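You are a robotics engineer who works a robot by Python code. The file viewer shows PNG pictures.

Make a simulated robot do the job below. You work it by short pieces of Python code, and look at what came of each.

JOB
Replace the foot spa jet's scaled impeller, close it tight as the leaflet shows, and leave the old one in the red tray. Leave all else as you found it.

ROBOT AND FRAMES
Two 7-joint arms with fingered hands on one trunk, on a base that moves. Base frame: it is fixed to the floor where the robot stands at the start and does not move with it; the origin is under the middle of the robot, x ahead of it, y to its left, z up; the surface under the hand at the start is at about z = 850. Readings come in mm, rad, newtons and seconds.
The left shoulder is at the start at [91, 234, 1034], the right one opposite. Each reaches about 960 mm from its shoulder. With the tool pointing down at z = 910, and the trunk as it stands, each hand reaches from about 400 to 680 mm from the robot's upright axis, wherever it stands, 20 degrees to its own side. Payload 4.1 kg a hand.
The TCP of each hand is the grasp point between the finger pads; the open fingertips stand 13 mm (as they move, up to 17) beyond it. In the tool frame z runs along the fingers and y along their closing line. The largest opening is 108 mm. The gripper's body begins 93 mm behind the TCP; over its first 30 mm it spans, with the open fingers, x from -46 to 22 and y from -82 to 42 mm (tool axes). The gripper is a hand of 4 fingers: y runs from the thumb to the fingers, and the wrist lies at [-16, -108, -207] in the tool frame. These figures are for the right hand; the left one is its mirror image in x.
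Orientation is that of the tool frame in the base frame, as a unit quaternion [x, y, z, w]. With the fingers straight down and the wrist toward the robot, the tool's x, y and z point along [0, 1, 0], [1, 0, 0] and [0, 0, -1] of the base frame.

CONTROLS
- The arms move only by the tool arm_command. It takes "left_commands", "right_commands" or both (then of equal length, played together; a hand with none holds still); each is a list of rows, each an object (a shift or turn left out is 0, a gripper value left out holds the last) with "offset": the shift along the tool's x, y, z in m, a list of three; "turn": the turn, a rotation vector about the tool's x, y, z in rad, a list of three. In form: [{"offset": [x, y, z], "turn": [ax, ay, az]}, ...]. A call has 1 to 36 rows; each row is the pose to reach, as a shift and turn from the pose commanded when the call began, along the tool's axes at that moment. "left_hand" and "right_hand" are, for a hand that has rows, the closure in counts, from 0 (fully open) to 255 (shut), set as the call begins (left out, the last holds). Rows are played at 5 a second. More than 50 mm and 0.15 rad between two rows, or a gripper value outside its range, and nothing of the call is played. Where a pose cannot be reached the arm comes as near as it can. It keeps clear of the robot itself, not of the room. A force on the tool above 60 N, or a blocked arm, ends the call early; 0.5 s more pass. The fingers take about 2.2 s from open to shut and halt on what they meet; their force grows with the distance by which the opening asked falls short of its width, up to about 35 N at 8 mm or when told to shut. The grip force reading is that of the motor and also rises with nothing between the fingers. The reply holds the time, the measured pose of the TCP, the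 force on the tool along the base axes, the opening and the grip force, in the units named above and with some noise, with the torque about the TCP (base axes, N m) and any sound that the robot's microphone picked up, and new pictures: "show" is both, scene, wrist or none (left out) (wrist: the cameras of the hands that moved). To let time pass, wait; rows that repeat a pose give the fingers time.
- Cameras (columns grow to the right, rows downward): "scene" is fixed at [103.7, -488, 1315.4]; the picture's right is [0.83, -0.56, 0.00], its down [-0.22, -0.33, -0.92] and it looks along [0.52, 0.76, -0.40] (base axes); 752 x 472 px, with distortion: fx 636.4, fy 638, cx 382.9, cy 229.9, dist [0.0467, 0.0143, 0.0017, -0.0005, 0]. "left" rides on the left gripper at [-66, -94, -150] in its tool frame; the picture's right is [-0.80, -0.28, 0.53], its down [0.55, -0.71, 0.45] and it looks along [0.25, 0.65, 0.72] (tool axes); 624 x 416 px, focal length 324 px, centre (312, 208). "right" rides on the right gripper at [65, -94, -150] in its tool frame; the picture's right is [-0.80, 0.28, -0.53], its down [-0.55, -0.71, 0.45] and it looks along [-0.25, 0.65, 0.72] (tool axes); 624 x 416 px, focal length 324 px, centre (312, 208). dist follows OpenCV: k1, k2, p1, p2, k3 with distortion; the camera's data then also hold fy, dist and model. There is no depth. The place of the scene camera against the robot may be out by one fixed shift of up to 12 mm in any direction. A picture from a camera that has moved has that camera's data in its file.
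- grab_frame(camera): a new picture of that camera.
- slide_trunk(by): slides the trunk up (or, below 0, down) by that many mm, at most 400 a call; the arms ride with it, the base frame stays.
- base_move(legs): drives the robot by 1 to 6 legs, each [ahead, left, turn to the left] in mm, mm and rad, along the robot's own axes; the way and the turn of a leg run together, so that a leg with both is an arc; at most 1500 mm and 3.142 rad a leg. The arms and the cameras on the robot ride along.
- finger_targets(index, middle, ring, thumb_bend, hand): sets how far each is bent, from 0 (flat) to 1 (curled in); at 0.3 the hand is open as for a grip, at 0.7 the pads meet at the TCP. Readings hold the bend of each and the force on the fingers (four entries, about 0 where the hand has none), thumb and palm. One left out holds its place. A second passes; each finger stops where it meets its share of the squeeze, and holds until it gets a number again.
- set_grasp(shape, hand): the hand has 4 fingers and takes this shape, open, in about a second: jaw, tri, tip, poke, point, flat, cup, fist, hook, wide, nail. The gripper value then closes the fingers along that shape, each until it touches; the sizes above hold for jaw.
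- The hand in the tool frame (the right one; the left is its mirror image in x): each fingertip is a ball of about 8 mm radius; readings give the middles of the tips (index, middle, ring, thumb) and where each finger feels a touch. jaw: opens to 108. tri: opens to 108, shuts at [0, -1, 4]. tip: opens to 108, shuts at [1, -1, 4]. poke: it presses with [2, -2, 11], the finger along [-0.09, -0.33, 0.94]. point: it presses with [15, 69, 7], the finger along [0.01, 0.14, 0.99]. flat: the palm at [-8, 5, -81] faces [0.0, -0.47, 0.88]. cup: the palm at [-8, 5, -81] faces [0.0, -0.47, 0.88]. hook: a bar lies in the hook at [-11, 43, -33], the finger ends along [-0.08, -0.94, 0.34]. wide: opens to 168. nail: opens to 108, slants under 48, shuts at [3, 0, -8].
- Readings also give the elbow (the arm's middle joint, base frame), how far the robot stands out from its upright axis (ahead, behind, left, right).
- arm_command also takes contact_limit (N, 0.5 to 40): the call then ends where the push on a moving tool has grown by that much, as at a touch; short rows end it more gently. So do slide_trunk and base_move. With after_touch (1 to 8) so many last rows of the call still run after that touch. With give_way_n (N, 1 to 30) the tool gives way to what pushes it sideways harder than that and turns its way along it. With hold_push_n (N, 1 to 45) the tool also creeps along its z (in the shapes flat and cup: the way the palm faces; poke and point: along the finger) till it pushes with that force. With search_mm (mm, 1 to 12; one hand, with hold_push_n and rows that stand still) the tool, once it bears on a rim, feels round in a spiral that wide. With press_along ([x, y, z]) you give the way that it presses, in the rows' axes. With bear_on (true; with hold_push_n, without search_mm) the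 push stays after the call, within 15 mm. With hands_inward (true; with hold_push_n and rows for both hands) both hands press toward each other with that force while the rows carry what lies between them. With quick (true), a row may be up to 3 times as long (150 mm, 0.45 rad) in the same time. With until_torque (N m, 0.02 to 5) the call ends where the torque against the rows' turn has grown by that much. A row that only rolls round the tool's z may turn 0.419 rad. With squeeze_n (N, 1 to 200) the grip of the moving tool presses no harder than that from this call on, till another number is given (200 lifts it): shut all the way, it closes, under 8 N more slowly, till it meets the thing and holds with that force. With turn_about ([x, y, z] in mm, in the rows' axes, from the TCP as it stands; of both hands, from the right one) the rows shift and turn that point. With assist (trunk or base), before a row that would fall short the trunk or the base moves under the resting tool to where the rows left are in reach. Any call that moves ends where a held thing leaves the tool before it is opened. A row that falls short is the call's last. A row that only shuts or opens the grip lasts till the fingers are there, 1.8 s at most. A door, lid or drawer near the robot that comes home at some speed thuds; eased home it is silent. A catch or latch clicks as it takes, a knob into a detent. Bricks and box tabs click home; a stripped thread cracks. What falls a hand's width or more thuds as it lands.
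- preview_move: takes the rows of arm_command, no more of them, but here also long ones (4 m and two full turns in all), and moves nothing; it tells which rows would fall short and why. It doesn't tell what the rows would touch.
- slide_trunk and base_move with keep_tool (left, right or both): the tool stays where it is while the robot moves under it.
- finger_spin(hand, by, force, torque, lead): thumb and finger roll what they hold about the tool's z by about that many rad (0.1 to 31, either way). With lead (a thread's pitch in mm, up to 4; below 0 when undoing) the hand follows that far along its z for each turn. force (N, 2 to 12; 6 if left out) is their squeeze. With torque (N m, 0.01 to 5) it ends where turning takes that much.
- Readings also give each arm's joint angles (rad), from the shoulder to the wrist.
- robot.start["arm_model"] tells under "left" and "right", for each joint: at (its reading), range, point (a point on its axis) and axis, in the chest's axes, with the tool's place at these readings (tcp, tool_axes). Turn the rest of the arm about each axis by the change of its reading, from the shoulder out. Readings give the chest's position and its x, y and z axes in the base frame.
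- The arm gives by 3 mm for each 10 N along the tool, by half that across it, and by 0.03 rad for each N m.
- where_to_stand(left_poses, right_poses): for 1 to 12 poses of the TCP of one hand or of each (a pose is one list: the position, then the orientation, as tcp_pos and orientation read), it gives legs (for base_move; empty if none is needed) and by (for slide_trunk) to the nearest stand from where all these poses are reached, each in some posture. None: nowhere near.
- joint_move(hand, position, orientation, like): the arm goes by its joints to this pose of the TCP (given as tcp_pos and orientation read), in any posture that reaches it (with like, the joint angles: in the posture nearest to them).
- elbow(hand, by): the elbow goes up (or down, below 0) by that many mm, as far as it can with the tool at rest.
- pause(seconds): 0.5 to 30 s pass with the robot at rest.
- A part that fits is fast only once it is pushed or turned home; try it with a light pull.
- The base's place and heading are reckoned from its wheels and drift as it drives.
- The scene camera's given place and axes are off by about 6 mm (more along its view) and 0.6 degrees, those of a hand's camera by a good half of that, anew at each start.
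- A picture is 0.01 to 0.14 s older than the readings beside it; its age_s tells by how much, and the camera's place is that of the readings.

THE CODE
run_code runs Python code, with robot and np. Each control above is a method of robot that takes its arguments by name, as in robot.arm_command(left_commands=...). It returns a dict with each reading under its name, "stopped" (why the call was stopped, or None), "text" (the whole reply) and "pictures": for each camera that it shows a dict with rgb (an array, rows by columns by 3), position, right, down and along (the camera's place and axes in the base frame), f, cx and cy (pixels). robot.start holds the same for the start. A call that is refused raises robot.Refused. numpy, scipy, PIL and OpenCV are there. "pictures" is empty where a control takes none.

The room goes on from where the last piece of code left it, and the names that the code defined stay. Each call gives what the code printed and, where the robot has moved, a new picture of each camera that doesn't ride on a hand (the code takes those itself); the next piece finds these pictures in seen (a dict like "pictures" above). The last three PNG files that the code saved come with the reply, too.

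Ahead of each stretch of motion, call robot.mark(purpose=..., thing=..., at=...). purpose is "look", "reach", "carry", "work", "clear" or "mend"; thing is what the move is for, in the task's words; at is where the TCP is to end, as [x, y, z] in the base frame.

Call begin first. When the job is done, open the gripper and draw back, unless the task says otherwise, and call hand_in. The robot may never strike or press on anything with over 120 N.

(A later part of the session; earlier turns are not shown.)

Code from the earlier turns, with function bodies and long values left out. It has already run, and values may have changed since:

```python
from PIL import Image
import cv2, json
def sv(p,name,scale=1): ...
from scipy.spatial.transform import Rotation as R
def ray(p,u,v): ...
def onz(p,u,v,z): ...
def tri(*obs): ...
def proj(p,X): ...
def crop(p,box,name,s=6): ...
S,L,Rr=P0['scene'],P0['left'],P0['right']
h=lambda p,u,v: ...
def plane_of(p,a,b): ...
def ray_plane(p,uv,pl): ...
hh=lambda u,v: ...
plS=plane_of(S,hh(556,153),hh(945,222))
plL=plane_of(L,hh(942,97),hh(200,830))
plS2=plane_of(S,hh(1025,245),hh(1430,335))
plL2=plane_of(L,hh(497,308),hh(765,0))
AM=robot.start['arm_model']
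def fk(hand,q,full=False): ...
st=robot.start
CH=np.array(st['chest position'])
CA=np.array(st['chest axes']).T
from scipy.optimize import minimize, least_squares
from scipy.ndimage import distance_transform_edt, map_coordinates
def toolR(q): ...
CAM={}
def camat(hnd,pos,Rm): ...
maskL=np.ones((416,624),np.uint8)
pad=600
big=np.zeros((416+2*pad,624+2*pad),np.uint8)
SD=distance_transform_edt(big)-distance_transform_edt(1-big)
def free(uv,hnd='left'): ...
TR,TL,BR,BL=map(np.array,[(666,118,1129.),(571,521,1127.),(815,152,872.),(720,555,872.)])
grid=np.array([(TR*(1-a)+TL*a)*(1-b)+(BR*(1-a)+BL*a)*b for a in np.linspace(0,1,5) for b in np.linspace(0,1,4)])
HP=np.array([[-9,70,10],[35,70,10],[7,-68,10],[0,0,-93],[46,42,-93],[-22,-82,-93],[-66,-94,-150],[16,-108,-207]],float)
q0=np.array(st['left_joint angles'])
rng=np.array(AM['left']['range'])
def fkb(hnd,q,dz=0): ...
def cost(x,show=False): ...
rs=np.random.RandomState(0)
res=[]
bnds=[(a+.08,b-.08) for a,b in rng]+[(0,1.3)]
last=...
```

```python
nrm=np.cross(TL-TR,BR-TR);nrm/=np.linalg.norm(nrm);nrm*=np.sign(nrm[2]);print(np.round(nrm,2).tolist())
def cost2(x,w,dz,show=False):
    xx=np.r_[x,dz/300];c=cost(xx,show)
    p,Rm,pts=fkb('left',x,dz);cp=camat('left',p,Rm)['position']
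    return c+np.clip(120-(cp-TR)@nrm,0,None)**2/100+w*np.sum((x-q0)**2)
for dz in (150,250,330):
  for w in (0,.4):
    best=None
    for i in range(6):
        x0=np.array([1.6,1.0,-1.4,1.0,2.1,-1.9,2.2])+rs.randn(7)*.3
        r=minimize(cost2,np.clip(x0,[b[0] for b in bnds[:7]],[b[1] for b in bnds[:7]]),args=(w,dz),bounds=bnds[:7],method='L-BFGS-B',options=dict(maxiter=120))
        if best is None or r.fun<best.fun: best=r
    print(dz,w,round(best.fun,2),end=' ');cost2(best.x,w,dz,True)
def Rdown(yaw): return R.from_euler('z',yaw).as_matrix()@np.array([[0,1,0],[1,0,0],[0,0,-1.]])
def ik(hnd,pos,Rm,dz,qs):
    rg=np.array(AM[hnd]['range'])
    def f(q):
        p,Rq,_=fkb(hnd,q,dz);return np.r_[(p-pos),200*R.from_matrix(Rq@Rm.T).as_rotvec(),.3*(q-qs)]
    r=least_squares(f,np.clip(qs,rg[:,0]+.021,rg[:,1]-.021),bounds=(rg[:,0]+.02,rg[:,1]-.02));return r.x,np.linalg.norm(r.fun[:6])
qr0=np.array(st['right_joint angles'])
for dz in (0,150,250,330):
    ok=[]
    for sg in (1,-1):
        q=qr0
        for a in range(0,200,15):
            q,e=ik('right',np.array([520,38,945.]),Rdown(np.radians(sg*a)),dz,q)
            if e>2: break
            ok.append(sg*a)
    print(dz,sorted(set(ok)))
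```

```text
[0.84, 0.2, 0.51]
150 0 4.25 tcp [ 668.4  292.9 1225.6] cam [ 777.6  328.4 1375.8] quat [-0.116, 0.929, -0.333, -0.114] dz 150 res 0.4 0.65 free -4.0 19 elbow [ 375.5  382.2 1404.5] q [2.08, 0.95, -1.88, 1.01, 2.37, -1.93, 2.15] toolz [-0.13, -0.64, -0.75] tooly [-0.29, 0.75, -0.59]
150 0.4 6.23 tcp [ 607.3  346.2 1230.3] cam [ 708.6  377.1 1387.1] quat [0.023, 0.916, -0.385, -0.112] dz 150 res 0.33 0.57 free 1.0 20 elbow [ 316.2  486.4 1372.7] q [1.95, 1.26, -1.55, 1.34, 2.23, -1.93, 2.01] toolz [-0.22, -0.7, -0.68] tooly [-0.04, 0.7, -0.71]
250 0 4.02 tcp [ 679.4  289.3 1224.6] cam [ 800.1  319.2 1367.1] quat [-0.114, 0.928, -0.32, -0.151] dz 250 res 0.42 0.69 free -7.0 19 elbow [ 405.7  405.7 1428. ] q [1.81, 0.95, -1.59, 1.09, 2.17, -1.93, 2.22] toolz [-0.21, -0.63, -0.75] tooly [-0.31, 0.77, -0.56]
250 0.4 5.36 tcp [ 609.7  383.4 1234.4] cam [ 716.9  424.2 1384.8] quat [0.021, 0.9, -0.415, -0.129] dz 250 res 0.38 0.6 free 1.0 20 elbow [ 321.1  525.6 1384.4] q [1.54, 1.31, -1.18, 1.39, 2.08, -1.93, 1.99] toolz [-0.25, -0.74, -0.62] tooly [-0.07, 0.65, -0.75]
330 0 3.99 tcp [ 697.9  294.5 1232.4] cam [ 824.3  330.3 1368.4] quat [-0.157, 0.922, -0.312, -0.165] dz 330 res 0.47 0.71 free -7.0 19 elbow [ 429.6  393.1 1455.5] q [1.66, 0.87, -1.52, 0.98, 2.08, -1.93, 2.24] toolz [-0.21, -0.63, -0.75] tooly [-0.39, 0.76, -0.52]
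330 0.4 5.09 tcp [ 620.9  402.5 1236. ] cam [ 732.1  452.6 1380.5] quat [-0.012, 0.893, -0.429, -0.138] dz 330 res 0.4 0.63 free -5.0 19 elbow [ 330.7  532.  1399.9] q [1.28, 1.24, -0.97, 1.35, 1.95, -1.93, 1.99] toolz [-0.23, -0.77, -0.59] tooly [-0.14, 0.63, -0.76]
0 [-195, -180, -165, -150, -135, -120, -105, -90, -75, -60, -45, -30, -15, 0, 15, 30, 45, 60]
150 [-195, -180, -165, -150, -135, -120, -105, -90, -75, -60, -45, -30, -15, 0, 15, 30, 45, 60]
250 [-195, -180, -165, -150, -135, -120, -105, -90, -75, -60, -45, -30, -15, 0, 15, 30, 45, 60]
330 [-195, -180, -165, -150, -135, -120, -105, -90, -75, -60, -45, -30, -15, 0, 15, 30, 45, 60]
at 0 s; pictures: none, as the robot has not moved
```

```python
from scipy.spatial.transform import Slerp
from scipy.interpolate import CubicSpline, PchipInterpolator
for dz in (200,250,300):
    x0=np.array([1.66, 0.87, -1.65, 0.91, 2.25, -1.93, 2.66])
    best=None
    for i in range(6):
        r=minimize(cost2,np.clip(x0+rs.randn(7)*.15*(i>0),[b[0] for b in bnds[:7]],[b[1] for b in bnds[:7]]),args=(-0.07,dz),bounds=bnds[:7],method='L-BFGS-B',options=dict(maxiter=200))
        if best is None or r.fun<best.fun: best=r
    print(dz,round(best.fun,2),end=' ');cost2(best.x,0,dz,True)
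    if dz==250: qlook=best.x
STATE=dict(robot.start)
def upd(r,pr=True,hands=('left','right')):
    for k,v in r.items():
        if k not in('pictures','text'): STATE[k]=v
    if pr:
        print('t',r.get('time'),'stopped:',r.get('stopped'))
        for hnd in hands:
            if hnd+'_tcp_pos' in r: print(' ',hnd,r[hnd+'_tcp_pos'],r[hnd+'_orientation'],'F',r[hnd+'_wrist_force'],'T',r[hnd+'_ft_torque'],'open',r[hnd+'_opening'],'grip',r[hnd+'_grip_force'],'q',r[hnd+'_joint angles'])
        for k in r:
            if k not in robot.start: print('  ',k,r[k])
    return r
def pose(hnd): return np.array(STATE[hnd+'_tcp_pos'],float),toolR(STATE[hnd+'_orientation'])
def rows_from(p0,R0,poses):
    return [dict(offset=(R0.T@(np.array(p)-p0)/1000).tolist(),turn=R.from_matrix(R0.T@Rm).as_rotvec().tolist()) for p,Rm in poses]
def path(p0,R0,wps,step=40,rstep=.13,n=None,ease=True):
    P=np.array([p0]+[w[0] for w in wps],float);Rs=R.from_matrix([R0]+[w[1] for w in wps])
    seg=np.maximum(np.maximum(np.linalg.norm(np.diff(P,axis=0),axis=1)/step,(Rs[:-1].inv()*Rs[1:]).magnitude()/rstep),1e-3)
    s=np.r_[0,np.cumsum(seg)];f=PchipInterpolator(s,P);sl=Slerp(s,Rs)
    N=n or max(1,int(np.ceil(s[-1]*(1.15 if ease else 1))))
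    while True:
        u=np.arange(1,N+1)/N
        if ease: u=u-0.35*np.sin(2*np.pi*u)/(2*np.pi)
        ss=np.clip(u*s[-1],0,s[-1]);PP=f(ss);RR=sl(ss)
        dP=np.linalg.norm(np.diff(np.vstack([p0,PP]),axis=0),axis=1).max()
        RA=R.from_matrix(np.concatenate([[R0],RR.as_matrix()]));dR=(RA[:-1].inv()*RA[1:]).magnitude().max()
        if dP<=49 and dR<=.147: break
        N+=1
    return list(zip(PP,RR.as_matrix()))
def plan(hnd,wps,start=None,**k):
    p0,R0=start or pose(hnd);return rows_from(p0,R0,path(p0,R0,wps,**k))
pL,RL,_=fkb('left',qlook,250)
print(robot.preview_move(left_commands=plan('left',[((627,247,1260),pose('left')[1])]))['text'])
```

```text
200 3.65 tcp [ 693.7  298.9 1230.3] cam [ 802.2  358.4 1373.3] quat [-0.307, 0.901, -0.289, -0.097] dz 200 res 0.5 0.7 free -7.0 19 elbow [ 405.3  337.2 1438.5] q [2.06, 0.8, -2.11, 0.82, 2.54, -1.93, 2.38] toolz [0.0, -0.58, -0.81] tooly [-0.61, 0.64, -0.46]
250 3.54 tcp [ 697.7  293.7 1231.8] cam [ 814.4  350.4 1369.4] quat [-0.324, 0.9, -0.266, -0.119] dz 250 res 0.53 0.73 free -6.0 19 elbow [ 422.4  333.2 1459.3] q [1.97, 0.76, -2.06, 0.81, 2.5, -1.93, 2.42] toolz [-0.04, -0.56, -0.83] tooly [-0.65, 0.65, -0.4]
300 3.48 tcp [ 692.6  312.2 1242.2] cam [ 811.1  383.  1371.5] quat [-0.382, 0.875, -0.265, -0.135] dz 300 res 0.6 0.77 free -6.0 19 elbow [ 428.5  348.5 1484.7] q [1.89, 0.78, -2.04, 0.81, 2.52, -1.93, 2.5] toolz [-0.03, -0.57, -0.82] tooly [-0.74, 0.57, -0.36]
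every row is in reach
left fingertips at the last pose, as now bent (base frame): [[686.0, 238.0, 1258.0], [687.0, 257.0, 1258.0], [687.0, 275.0, 1262.0], [564.0, 254.0, 1260.0]]
at 0 s; pictures: scene
```

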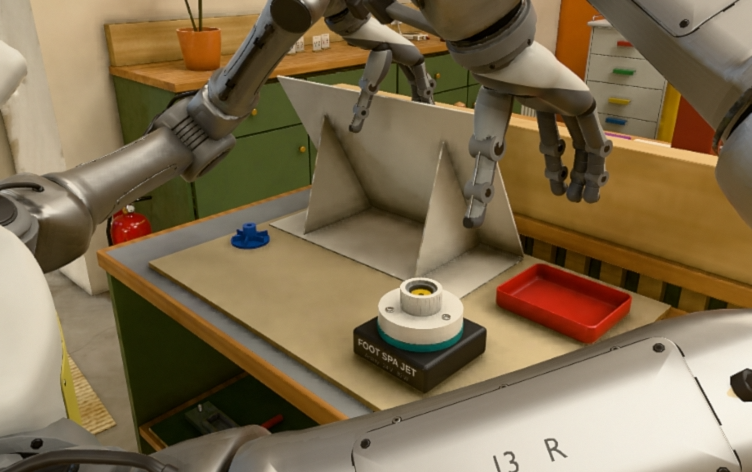

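```python
robot.mark(purpose='look',thing='the leaflet',at=[627,247,1345])
r=upd(robot.slide_trunk(by=250,keep_tool='right'))
print(r['text'])
pL,RL,_=fkb('left',qlook,250)
rows=plan('left',[(pL,RL)]);print(len(rows))
print(robot.preview_move(left_commands=rows)['text'])
```

```text
t 4.3 stopped: None
  left [629.4, 247.2, 1346.1] [0.707, 0.708, -0.001, -0.002] F [1.0, 0.3, 0.1] T [0.0, 0.0, -0.04] open 107.7 grip 0.0 q [1.319, 0.969, -0.419, 1.972, 1.208, -2.009, 0.993]
  right [503.9, -121.8, 1116.7] [0.707, 0.707, -0.001, 0.0] F [0.1, -1.3, -0.5] T [0.04, 0.02, 0.0] open 107.8 grip 0.0 q [1.353, 1.014, -0.965, 2.241, -2.044, 1.67, -1.71]
time: 4.3
left_tcp_pos: [629.4, 247.2, 1346.1]
left_orientation: [0.707, 0.708, -0.001, -0.002]
left_wrist_force: [1.0, 0.3, 0.1]
left_ft_torque: [0.0, 0.0, -0.04]
left_opening: 107.7
left_grip_force: 0.0
left_shape: jaw
left_bend: [0.3, 0.3, 0.3, 0.3]
left_finger forces: [0.1, 0.1, 0.0, 0.1, 0.0, 0.0]
left_fingertips: [[-8.5, 60.9, 3.6], [9.9, 61.6, 5.2], [28.2, 62.4, -0.3], [7.3, -60.9, 2.1]]
left_joint angles: [1.319, 0.969, -0.419, 1.972, 1.208, -2.009, 0.993]
left_elbow: [397.7, 465.0, 1305.9]
right_tcp_pos: [503.9, -121.8, 1116.7]
right_orientation: [0.707, 0.707, -0.001, 0.0]
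right_wrist_force: [0.1, -1.3, -0.5]
right_ft_torque: [0.04, 0.02, 0.0]
right_opening: 107.8
right_grip_force: 0.0
right_shape: jaw
right_bend: [0.3, 0.3, 0.3, 0.3]
right_finger forces: [0.0, 0.0, 0.1, 0.1, 0.0, 0.1]
right_fingertips: [[8.9, 61.1, 4.2], [-9.7, 62.6, 3.5], [-27.4, 62.3, -0.4], [-7.1, -61.4, 1.6]]
right_joint angles: [1.353, 1.014, -0.965, 2.241, -2.044, 1.67, -1.71]
right_elbow: [391.8, -466.4, 1303.1]
trunk travel left (down, up): [-775.0, 165.0]
robot x, y, heading: [-1.2, -1.4, -0.0]
stands out: [710.0, 289.0, 549.0, 541.0]
chest position: [4.8, 1.0, 1267.8]
chest axes: [[1.0, 0.0, -0.0042], [0.0, 1.0, -0.0002], [0.0042, 0.0002, 1.0]]
22
every row is in reach
left fingertips at the last pose, as now bent (base frame): [[662.0, 335.0, 1201.0], [647.0, 326.0, 1208.0], [634.0, 319.0, 1218.0], [729.0, 249.0, 1259.0]]
at 4 s; pictures: scene
```

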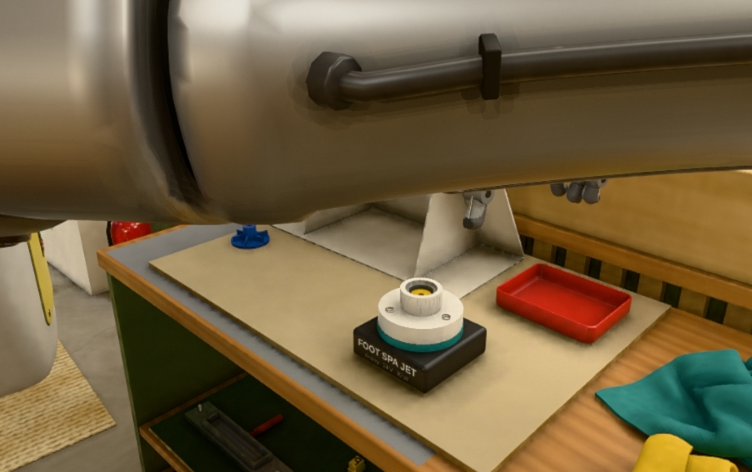

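```python
robot.mark(purpose='look',thing='the leaflet',at=pL.round().tolist())
r=upd(robot.arm_command(left_commands=rows,show='wrist'))
L1=r['pictures']['left'];sv(L1,'l1.png',2)
def rectify(p,o,ex,ey,w,hgt,s=3):
    u,v=np.meshgrid(np.arange(int(w*s))/s,np.arange(int(hgt*s))/s)
    X=o+u.reshape(-1,1)*ex+v.reshape(-1,1)*ey
    uv=proj(p,X).astype(np.float32).reshape(u.shape+(2,))
    return cv2.remap(np.asarray(p['rgb']).astype(np.uint8),uv[...,0],uv[...,1],cv2.INTER_CUBIC)
e1=(TL-TR)/np.linalg.norm(TL-TR);e2=(BR-TR)/np.linalg.norm(BR-TR)
Image.fromarray(rectify(L1,TR-20*e1-20*e2,e1,e2,460,340)).save('leaf.png')
```

```text
t 9.8 stopped: None
  left [695.4, 293.1, 1231.5] [-0.324, 0.9, -0.268, -0.119] F [-0.3, -0.1, 0.8] T [0.02, -0.02, 0.02] open 107.7 grip 0.0 q [1.888, 0.867, -1.751, 0.941, 2.304, -1.983, 2.576]
  right [504.1, -121.5, 1117.4] [0.707, 0.707, -0.001, 0.0] F [0.3, 0.5, -0.6] T [-0.01, 0.0, -0.01] open 107.8 grip 0.0 q [1.353, 1.014, -0.965, 2.244, -2.044, 1.672, -1.709]
   left joints allow a turn about the tool's z of [4.189, 0.0]
at 10 s; pictures: scene, l1.png, leaf.png
```

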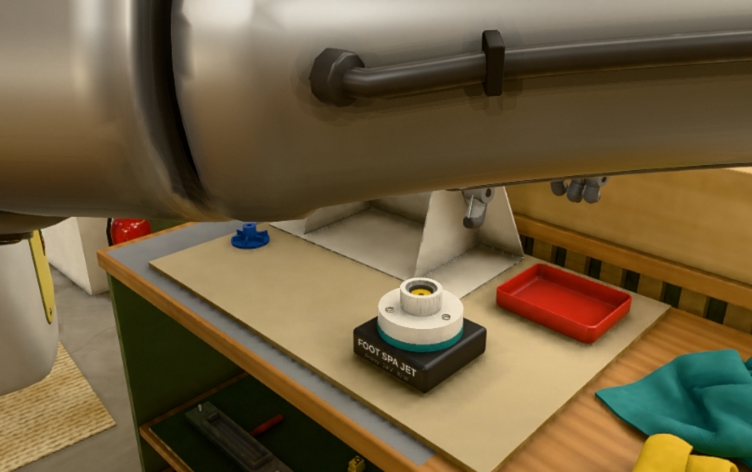

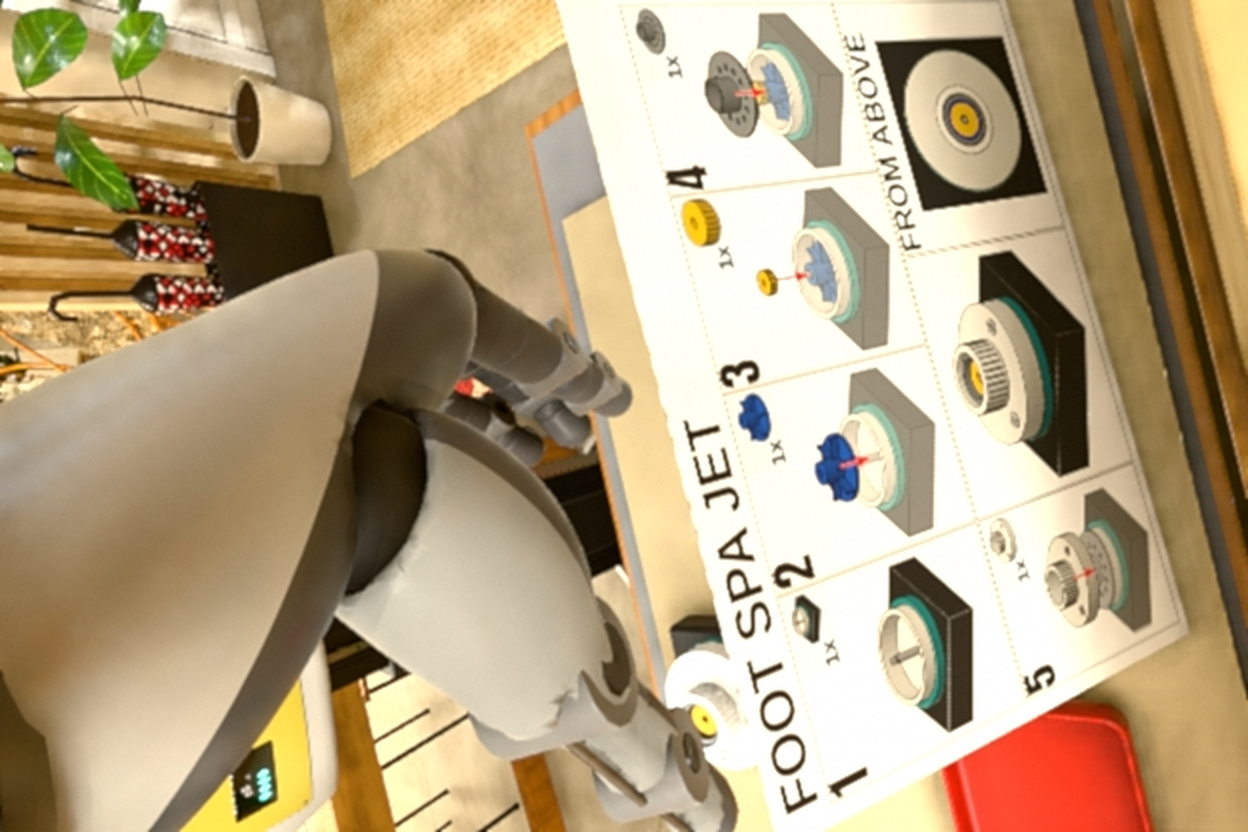

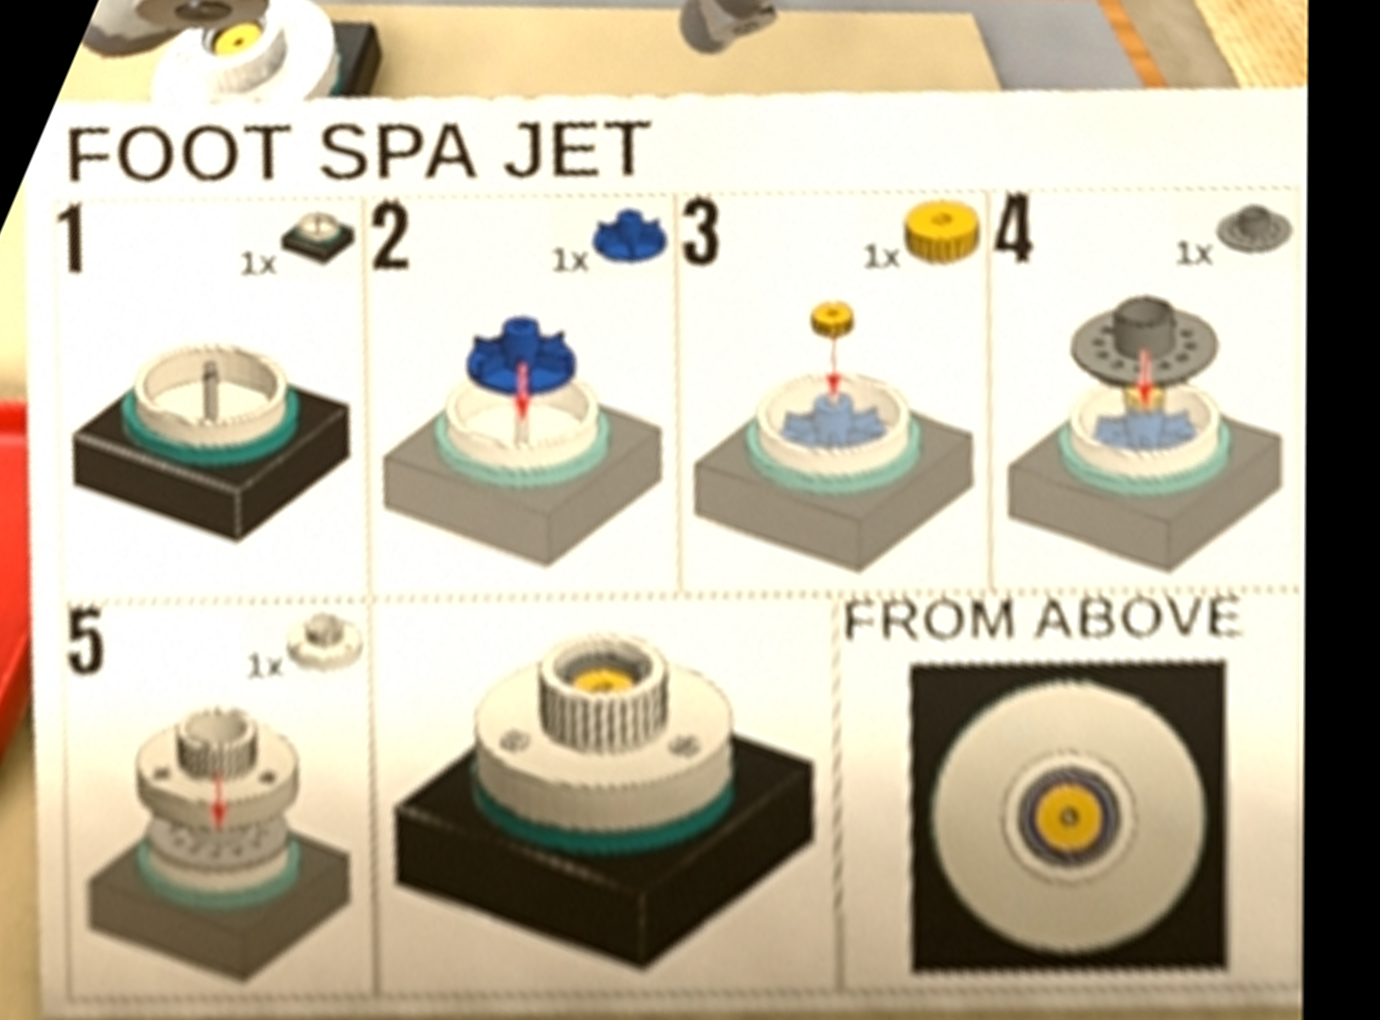

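```python
def grabavg(cam,n=6):
    ps=[robot.grab_frame(camera=cam)['pictures'][cam] for _ in range(n)]
    p=dict(ps[-1]);p['rgb']=np.mean([np.asarray(x['rgb'],float) for x in ps],0).round().astype(np.uint8)
    for k in ('position','right','down','along'): p[k]=np.mean([x[k] for x in ps],0)
    return p
L1a=grabavg('left',8)
o=TR-20*e1-20*e2
def enh(a,g=1.6):
    a=(a/255.)**g;b=cv2.GaussianBlur(a,(0,0),5);return (np.clip(a+0.8*(a-b),0,1)*255).astype(np.uint8)
Image.fromarray(enh(rectify(L1a,o+15*e1+62*e2,e1,e2,215,135,7))).save('a.png')
Image.fromarray(enh(rectify(L1a,o+222*e1+62*e2,e1,e2,215,135,7))).save('b.png')
Image.fromarray(enh(rectify(L1a,o+15*e1+198*e2,e1,e2,270,135,6))).save('c.png')
```

```text
at 10 s; pictures: a.png, b.png, c.png
```

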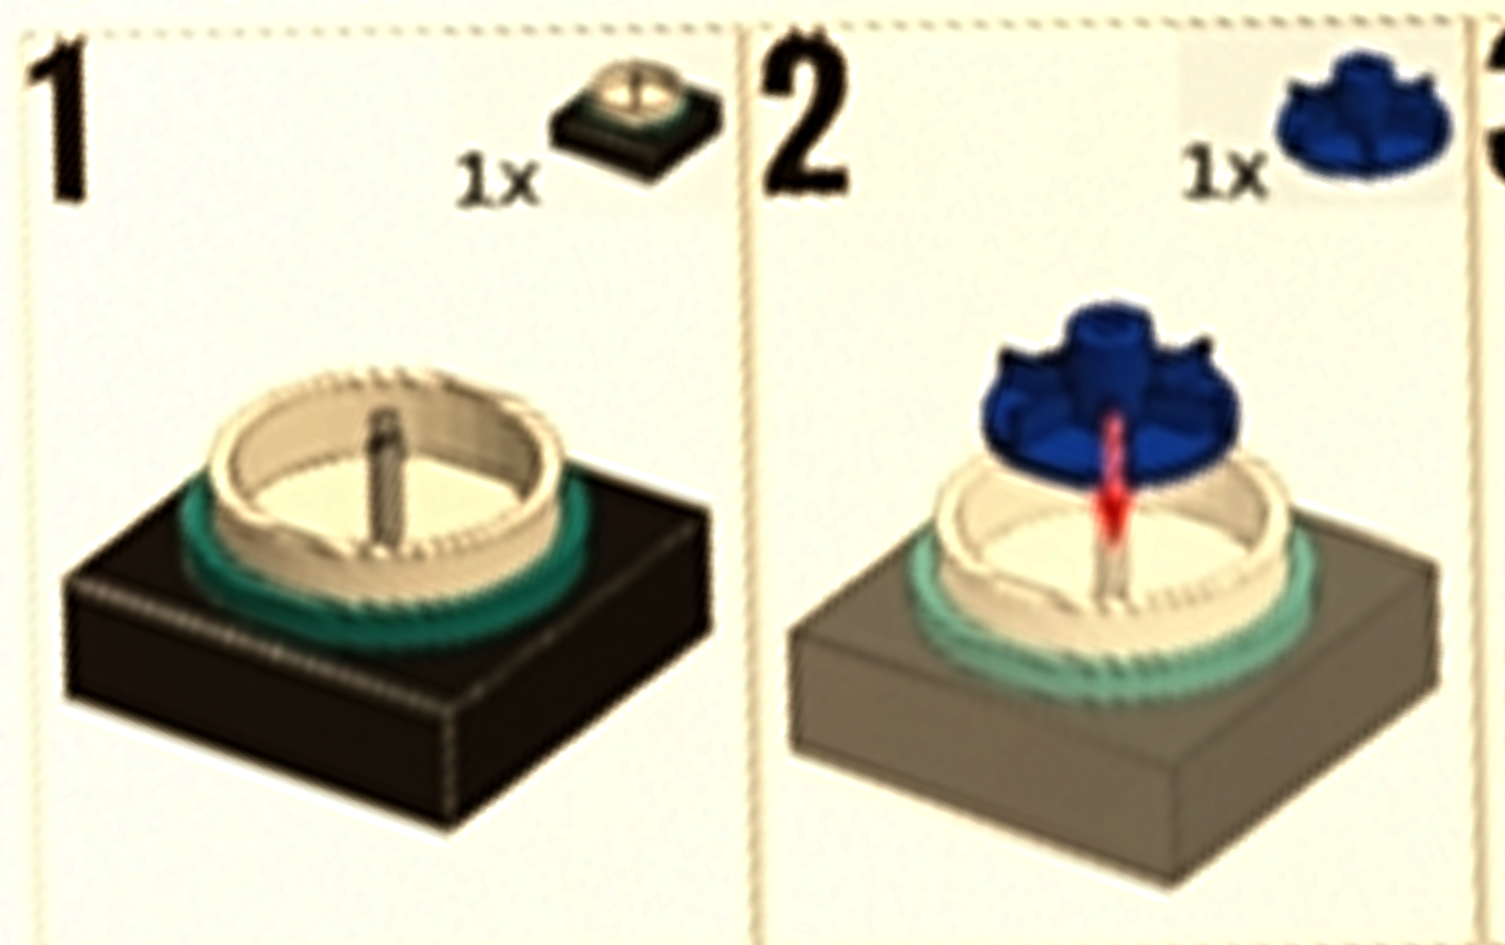

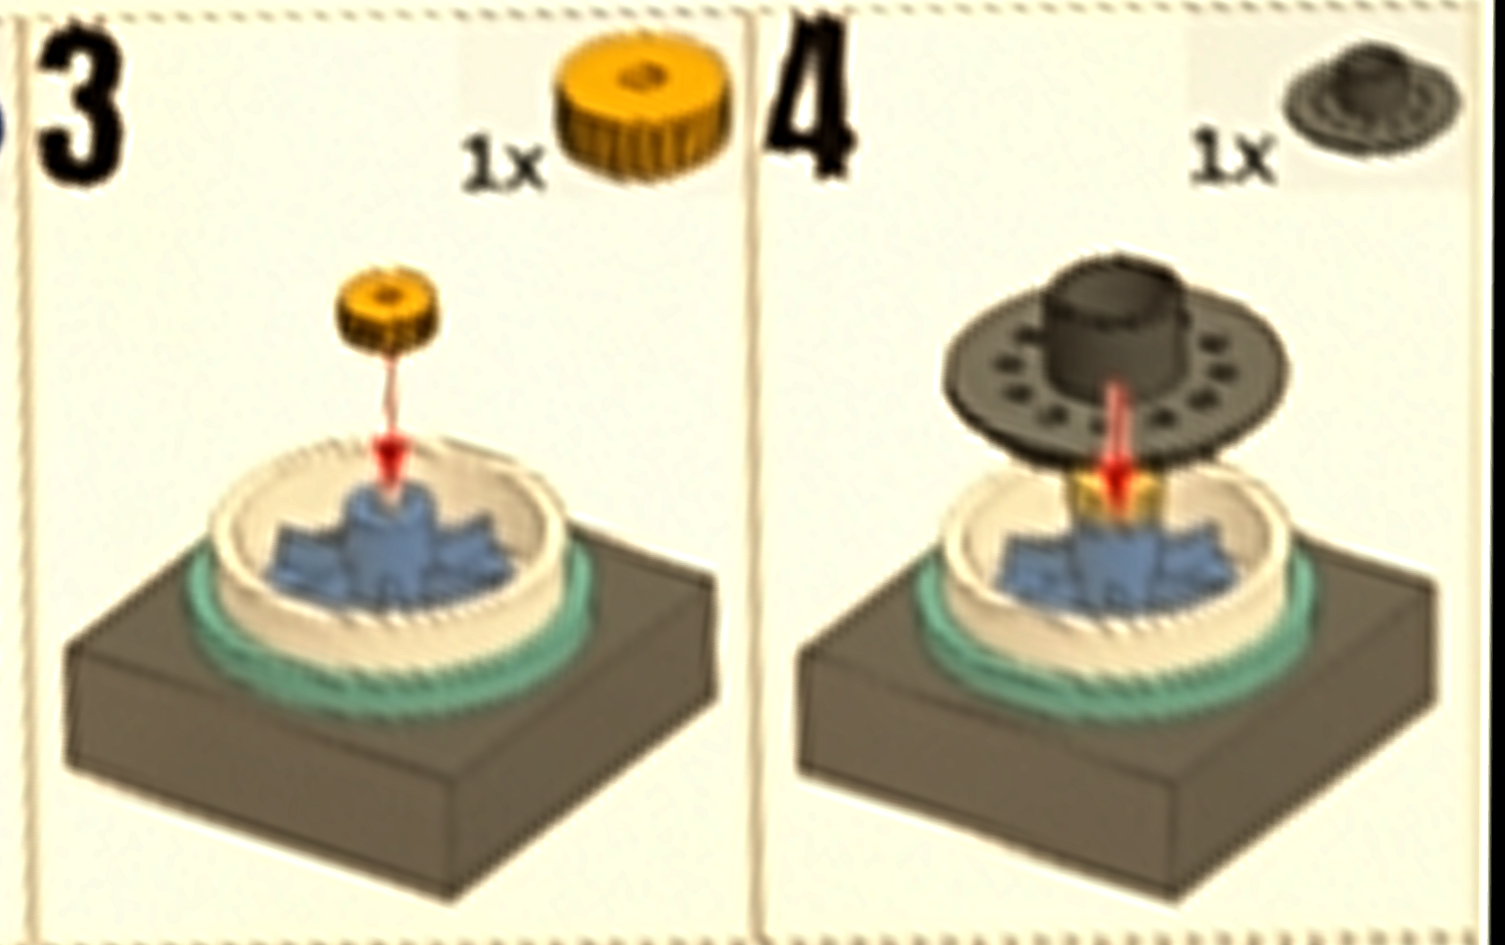

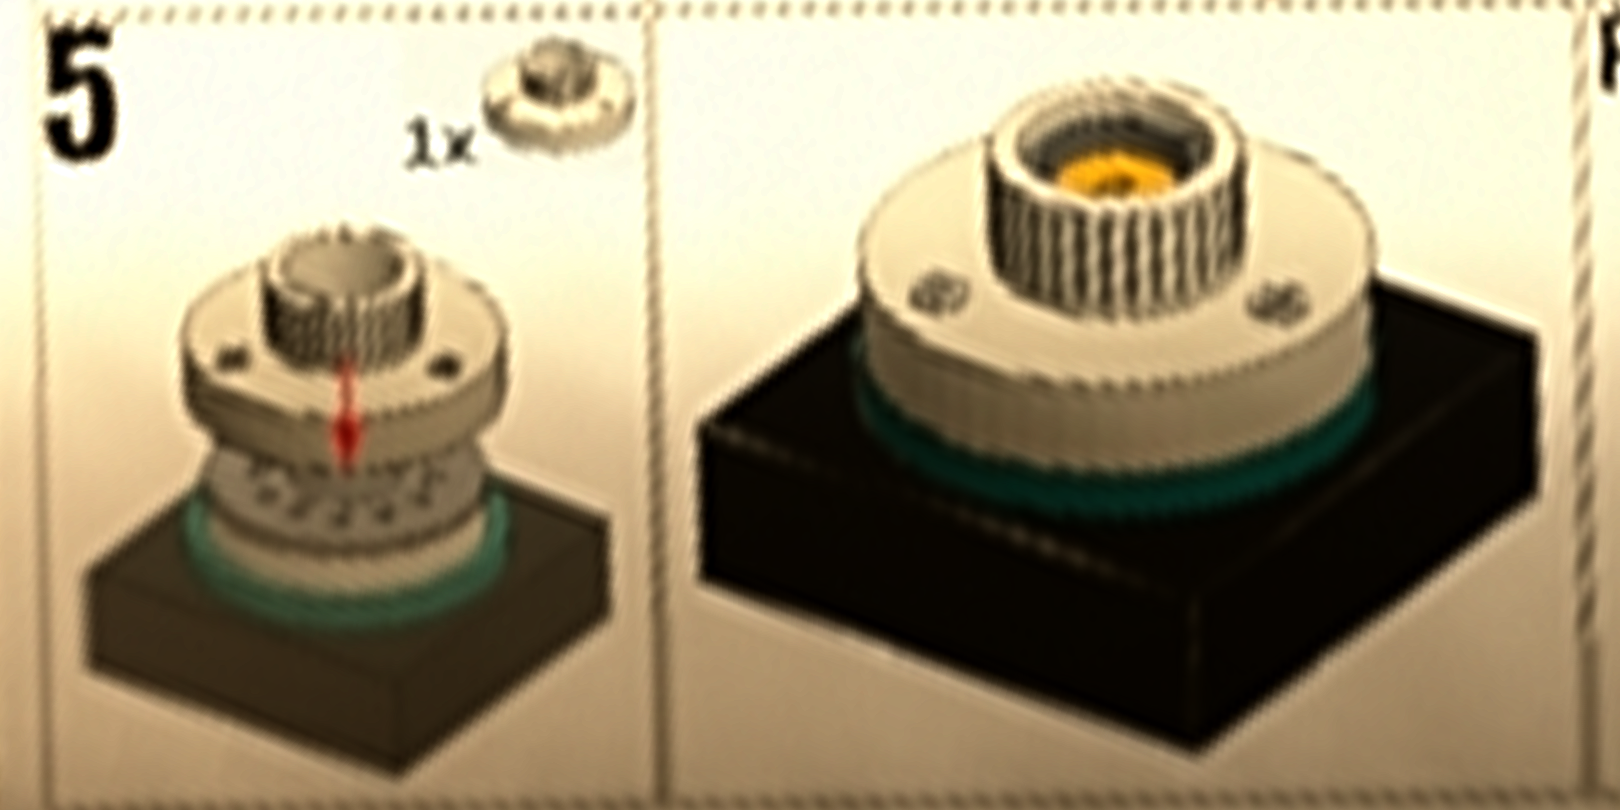

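```python
R1=grabavg('right',6);S1=grabavg('scene',6)
def circ(c,z,r,n=72,a0=0,a1=360):
    a=np.radians(np.linspace(a0,a1,n,endpoint=(a1-a0)<360));return np.stack([c[0]+r*np.cos(a),c[1]+r*np.sin(a),np.full(n,z)],1)
def overlay(p,curves,box,name,s=6,pts=None):
    im=np.array(Image.fromarray(np.asarray(p['rgb']).astype(np.uint8)).crop(box).resize(((box[2]-box[0])*s,(box[3]-box[1])*s),Image.BICUBIC))
    for X in curves:
        uv=(proj(p,X)-box[:2]+.5)*s-.5
        for u,v in uv: cv2.circle(im,(int(round(u)),int(round(v))),2,(255,0,255),-1)
    if pts is not None:
        for u,v in (np.array(pts)-box[:2]+.5)*s-.5: cv2.circle(im,(int(round(u)),int(round(v))),2,(0,255,0),-1)
    Image.fromarray(im).save(name)
def fit2(P):
    A=np.c_[2*P[:,:2],np.ones(len(P))];x=np.linalg.lstsq(A,(P[:,:2]**2).sum(1),rcond=None)[0];r=np.sqrt(x[2]+x[0]**2+x[1]**2)
    return x[:2],r,np.std(np.linalg.norm(P[:,:2]-x[:2],axis=1))
cp=lambda box,s,pts:[((u+.5)/s-.5+box[0],(v+.5)/s-.5+box[1]) for u,v in pts]
kR=cp((0,160),6,[(240,365),(410,243),(583,360),(410,490),(290,280),(540,285),(290,455),(535,450)])
kS=cp((340,260),7,[(457,187),(570,141),(684,187),(570,243)])
cR=cp((0,160),6,[(400,138),(200,180),(60,265),(620,185),(760,290),(803,420),(740,610),(560,730),(330,768),(140,725)])
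cS=cp((340,260),7,[(268,325),(320,235),(810,240),(864,330),(790,432),(570,484),(350,432)])
for z in (945,950,955,960): print('knob inner',z,fit2(np.array([onz(Rr,*u,z) for u in kR])),fit2(np.array([onz(S,*u,z) for u in kS])))
for z in (925,930,935): print('cover',z,fit2(np.array([onz(Rr,*u,z) for u in cR])),fit2(np.array([onz(S,*u,z) for u in cS])))
print(tri((Rr,*cp((0,160),6,[(417,388)])[0]),(L1a,351.5,359.5)),tri((S,*cp((340,260),7,[(568,240)])[0]),(L1a,351.5,359.5)))
crop(L1a,(320,295,400,400),'a.png',9)
```

```text
knob inner 945 (array([527.7,  38.5]), np.float64(19.941841232299165), np.float64(0.14296190579720683)) (array([527. ,  54.1]), np.float64(19.224969014484138), np.float64(0.6370122264555349))
knob inner 950 (array([525.9,  37. ]), np.float64(19.63285701734722), np.float64(0.14074681584046264)) (array([521.3,  46.8]), np.float64(18.965452694169496), np.float64(0.6284132493066472))
knob inner 955 (array([524.1,  35.6]), np.float64(19.323872802404804), np.float64(0.13853172588369023)) (array([515.6,  39.5]), np.float64(18.705936373773206), np.float64(0.6198142721678161))
knob inner 960 (array([522.2,  34.2]), np.float64(19.01488858747331), np.float64(0.13631663593047885)) (array([509.9,  32.2]), np.float64(18.446420053384045), np.float64(0.6112152950289673))
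cover 925 (array([526.2,  36.2]), np.float64(51.766842056868995), np.float64(0.3381122845269992)) (array([520.7,  46.8]), np.float64(52.34068936132827), np.float64(0.8354022563424787))
cover 930 (array([524.5,  34.9]), np.float64(51.01156277386336), np.float64(0.3331792193894558)) (array([515.4,  40. ]), np.float64(51.670342417664344), np.float64(0.8247029446577995))
cover 935 (array([522.8,  33.6]), np.float64(50.25628349086519), np.float64(0.3282461542519111)) (array([510.1,  33.1]), np.float64(50.99999547399976), np.float64(0.8140036329730571))
(array([522.2,  35.9, 949. ]), [1.2, 1.2]) (array([516.9,  36.6, 946.1]), [3.1, 3.1])
at 10 s; pictures: a.png
```

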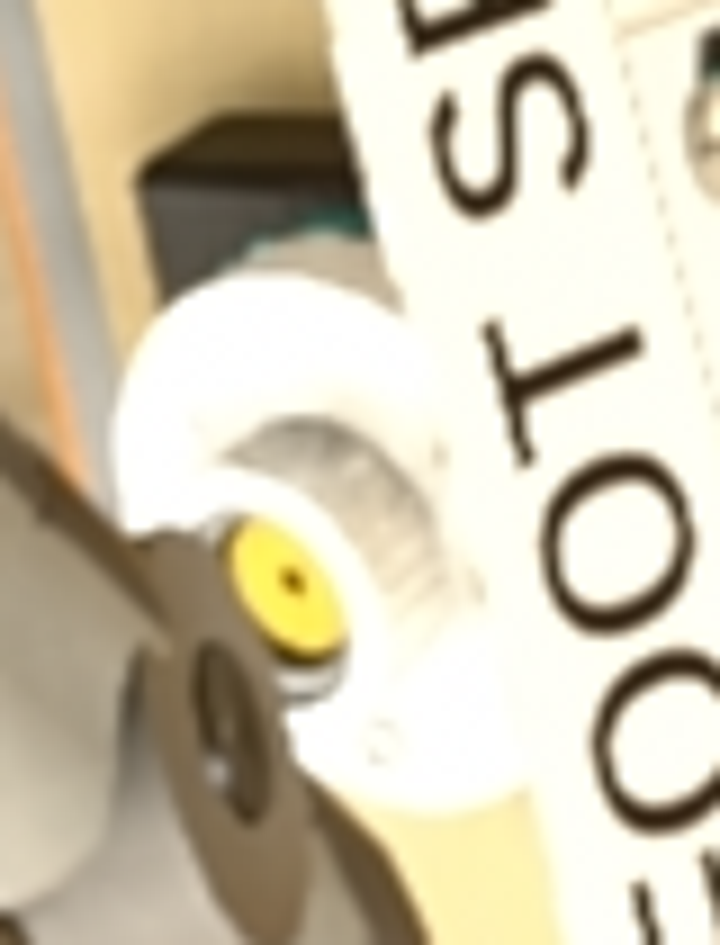

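```python
AX=np.array([523.,35.])
yaw0=np.radians(-75)
rows=plan('right',[((AX[0],AX[1],1015),Rdown(yaw0))]);print(len(rows))
print(robot.preview_move(right_commands=rows)['text'])
robot.mark(purpose='reach',thing="the jet's cover",at=[523,35,1015])
r=upd(robot.set_grasp(shape='tri',hand='right'),hands=['right'])
r=upd(robot.arm_command(right_commands=rows,right_hand=50),hands=['right'])
print(r['right_fingertips'],r['right_elbow'])
R2=grabavg('right',4);sv(R2,'r.png',2)
```

```text
12
every row is in reach
right fingertips at the last pose, as now bent (base frame): [[546.0, -21.0, 1011.0], [528.0, -27.0, 1011.0], [510.0, -32.0, 1015.0], [499.0, 92.0, 1013.0]]
t 10.7 stopped: None
  right [504.1, -121.5, 1117.4] [0.707, 0.707, -0.001, 0.0] F [0.3, -0.4, -0.5] T [-0.01, 0.0, -0.01] open 105.7 grip 0.1 q [1.353, 1.014, -0.965, 2.244, -2.044, 1.672, -1.709]
t 14.4 stopped: None
  right [523.0, 34.5, 1014.4] [0.991, 0.131, 0.002, -0.001] F [0.2, 1.1, 0.5] T [0.0, 0.03, -0.02] open 88.7 grip 0.1 q [1.803, 0.278, -1.705, 1.454, -1.529, 1.765, -0.368]
   right joints allow a turn about the tool's z of [4.014, -2.269]
[[8.8, 51.2, 4.9], [-9.2, 51.6, 3.5], [-27.2, -8.5, -60.6], [-6.4, -50.6, 3.0]] [465.2, -169.2, 1364.6]
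at 14 s; pictures: scene, r.png
```

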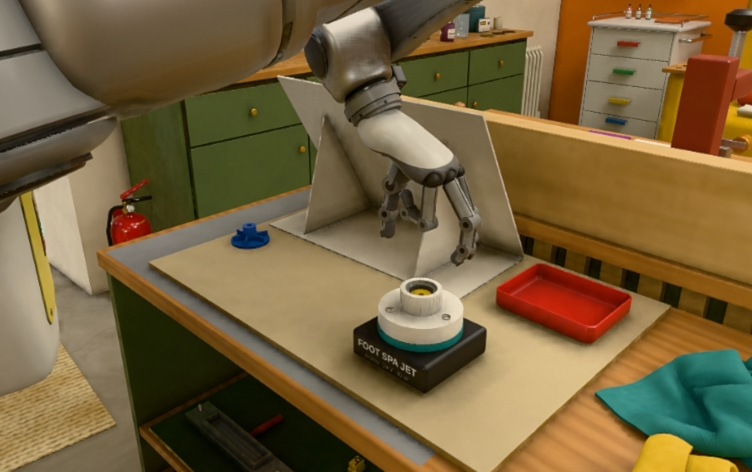

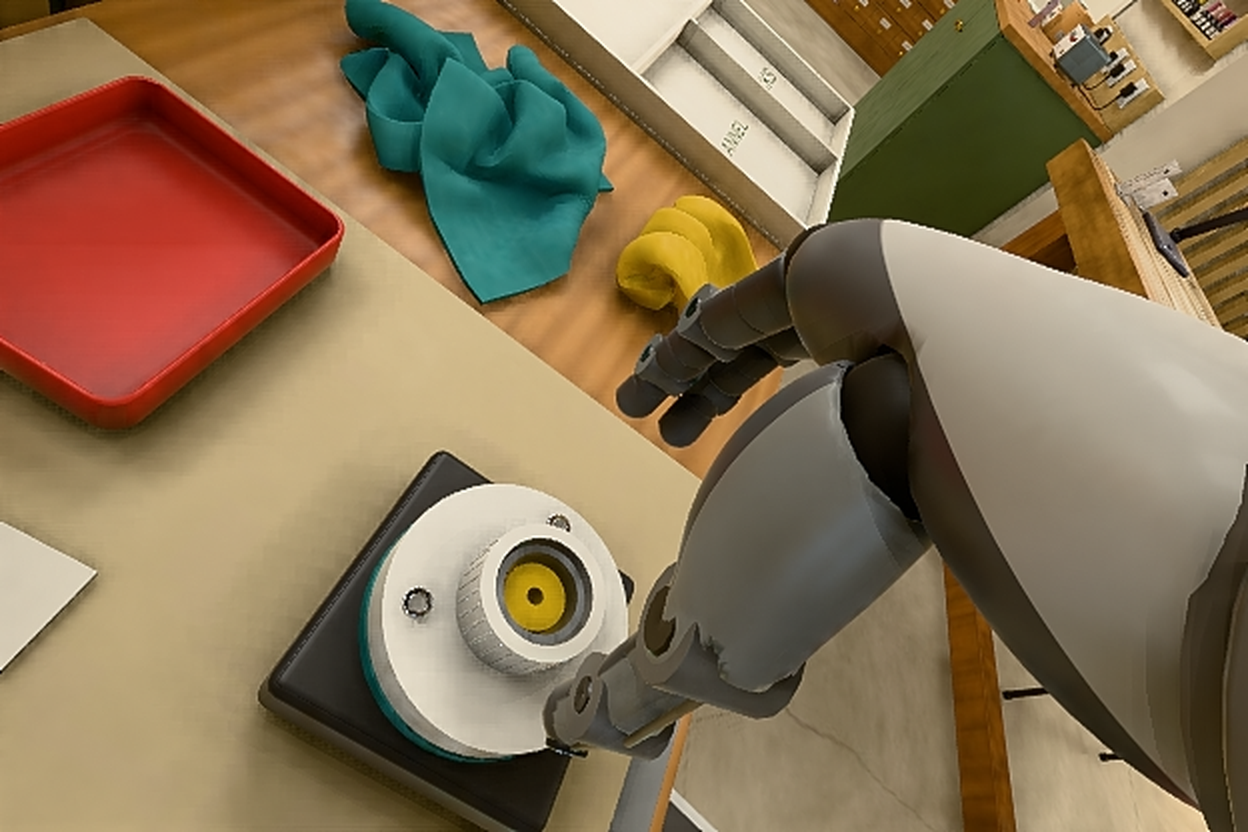

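```python
from scipy.ndimage import gaussian_filter
def corr(p,d):
    # d: 3 mm shift + 3 mrad rotation in the camera's own frame
    M=np.stack([p['right'],p['down'],p['along']],1);q=dict(p)
    q['position']=np.array(p['position'])+M@d[:3];M2=M@R.from_rotvec(np.array(d[3:6])/1000).as_matrix()
    q['right'],q['down'],q['along']=M2.T;return q
def edges(p,X,w=3,chan=None,sign=0,minG=6):
    img=np.asarray(p['rgb'],float);g=img.mean(2) if chan is None else img@np.array(chan,float)
    g=gaussian_filter(g,.6)
    uv=proj(p,X);t=np.gradient(uv,axis=0);t/=np.linalg.norm(t,axis=1)[:,None];n=np.c_[t[:,1],-t[:,0]]
    n*=np.sign(np.mean(np.sum(n*(uv-uv.mean(0)),1)))
    s=np.arange(-w,w+.01,.1);out=[]
    for a,b in zip(uv,n):
        if not(2<a[0]<g.shape[1]-3 and 2<a[1]<g.shape[0]-3): continue
        pr=map_coordinates(g,[a[1]+s*b[1],a[0]+s*b[0]],order=3,prefilter=False);d=np.gradient(pr,s)
        d=np.abs(d) if sign==0 else d*sign
        i=d.argmax()
        if 1<i<len(s)-2 and d[i]>minG: out.append(a+s[i]*b)
    return np.array(out)
def rays(p,uv):
    uv=np.asarray(uv,float)
    if p.get('dist') is not None:
        K=np.array([[p['f'],0,p['cx']],[0,p.get('fy',p['f']),p['cy']],[0,0,1]]);xy=cv2.undistortPoints(uv[:,None],K,np.array(p['dist']))[:,0]
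    else: xy=(uv-[p['cx'],p['cy']])/p['f']
    return np.array(p['along'])+xy[:,:1]*np.array(p['right'])+xy[:,1:]*np.array(p['down'])
def onzs(p,uv,z):
    d=rays(p,uv);o=np.array(p['position']);return o+d*((z-o[2])/d[:,2:])
def rfit(P):
    c,r,s=fit2(P)
    x=least_squares(lambda x:np.linalg.norm(P[:,:2]-x[:2],axis=1)-x[2],np.r_[c,r],loss='soft_l1',f_scale=.2).x
    return x[:2].round(2).tolist(),round(x[2],2),round(float(np.median(np.abs(np.linalg.norm(P[:,:2]-x[:2],axis=1)-x[2]))),2)
print(tri((Rr,*cp((0,160),6,[(417,388)])[0]),h(R2,535,596)),tri((R1,69.0,224.2),h(R2,535,596)))
print('corner',tri(h(Rr,172,298),h(R2,96,573)),'mat',tri(h(Rr,547,253),h(R2,88,18)),'cloth',tri(h(Rr,498,496),h(R2,482,303)))
overlay(R2,[circ(AX,956,19.2),circ(AX,932,51)],(170,220,330,400),'a.png',6)
overlay(R1,[circ(AX,956,19.2),circ(AX,932,51)],(0,160,170,340),'b.png',6)
```

```text
(array([522.3,  33.3, 953.4]), [0.9, 0.9]) (array([522.2,  33. , 953. ]), [1.0, 1.0])
corner (array([638.3, 104.4, 873.6]), [0.6, 0.6]) mat (array([877.5, -63.9, 873.8]), [0.3, 0.3]) cloth (array([ 646.3, -129.7,  861.7]), [0.6, 0.6])
at 14 s; pictures: a.png, b.png
```

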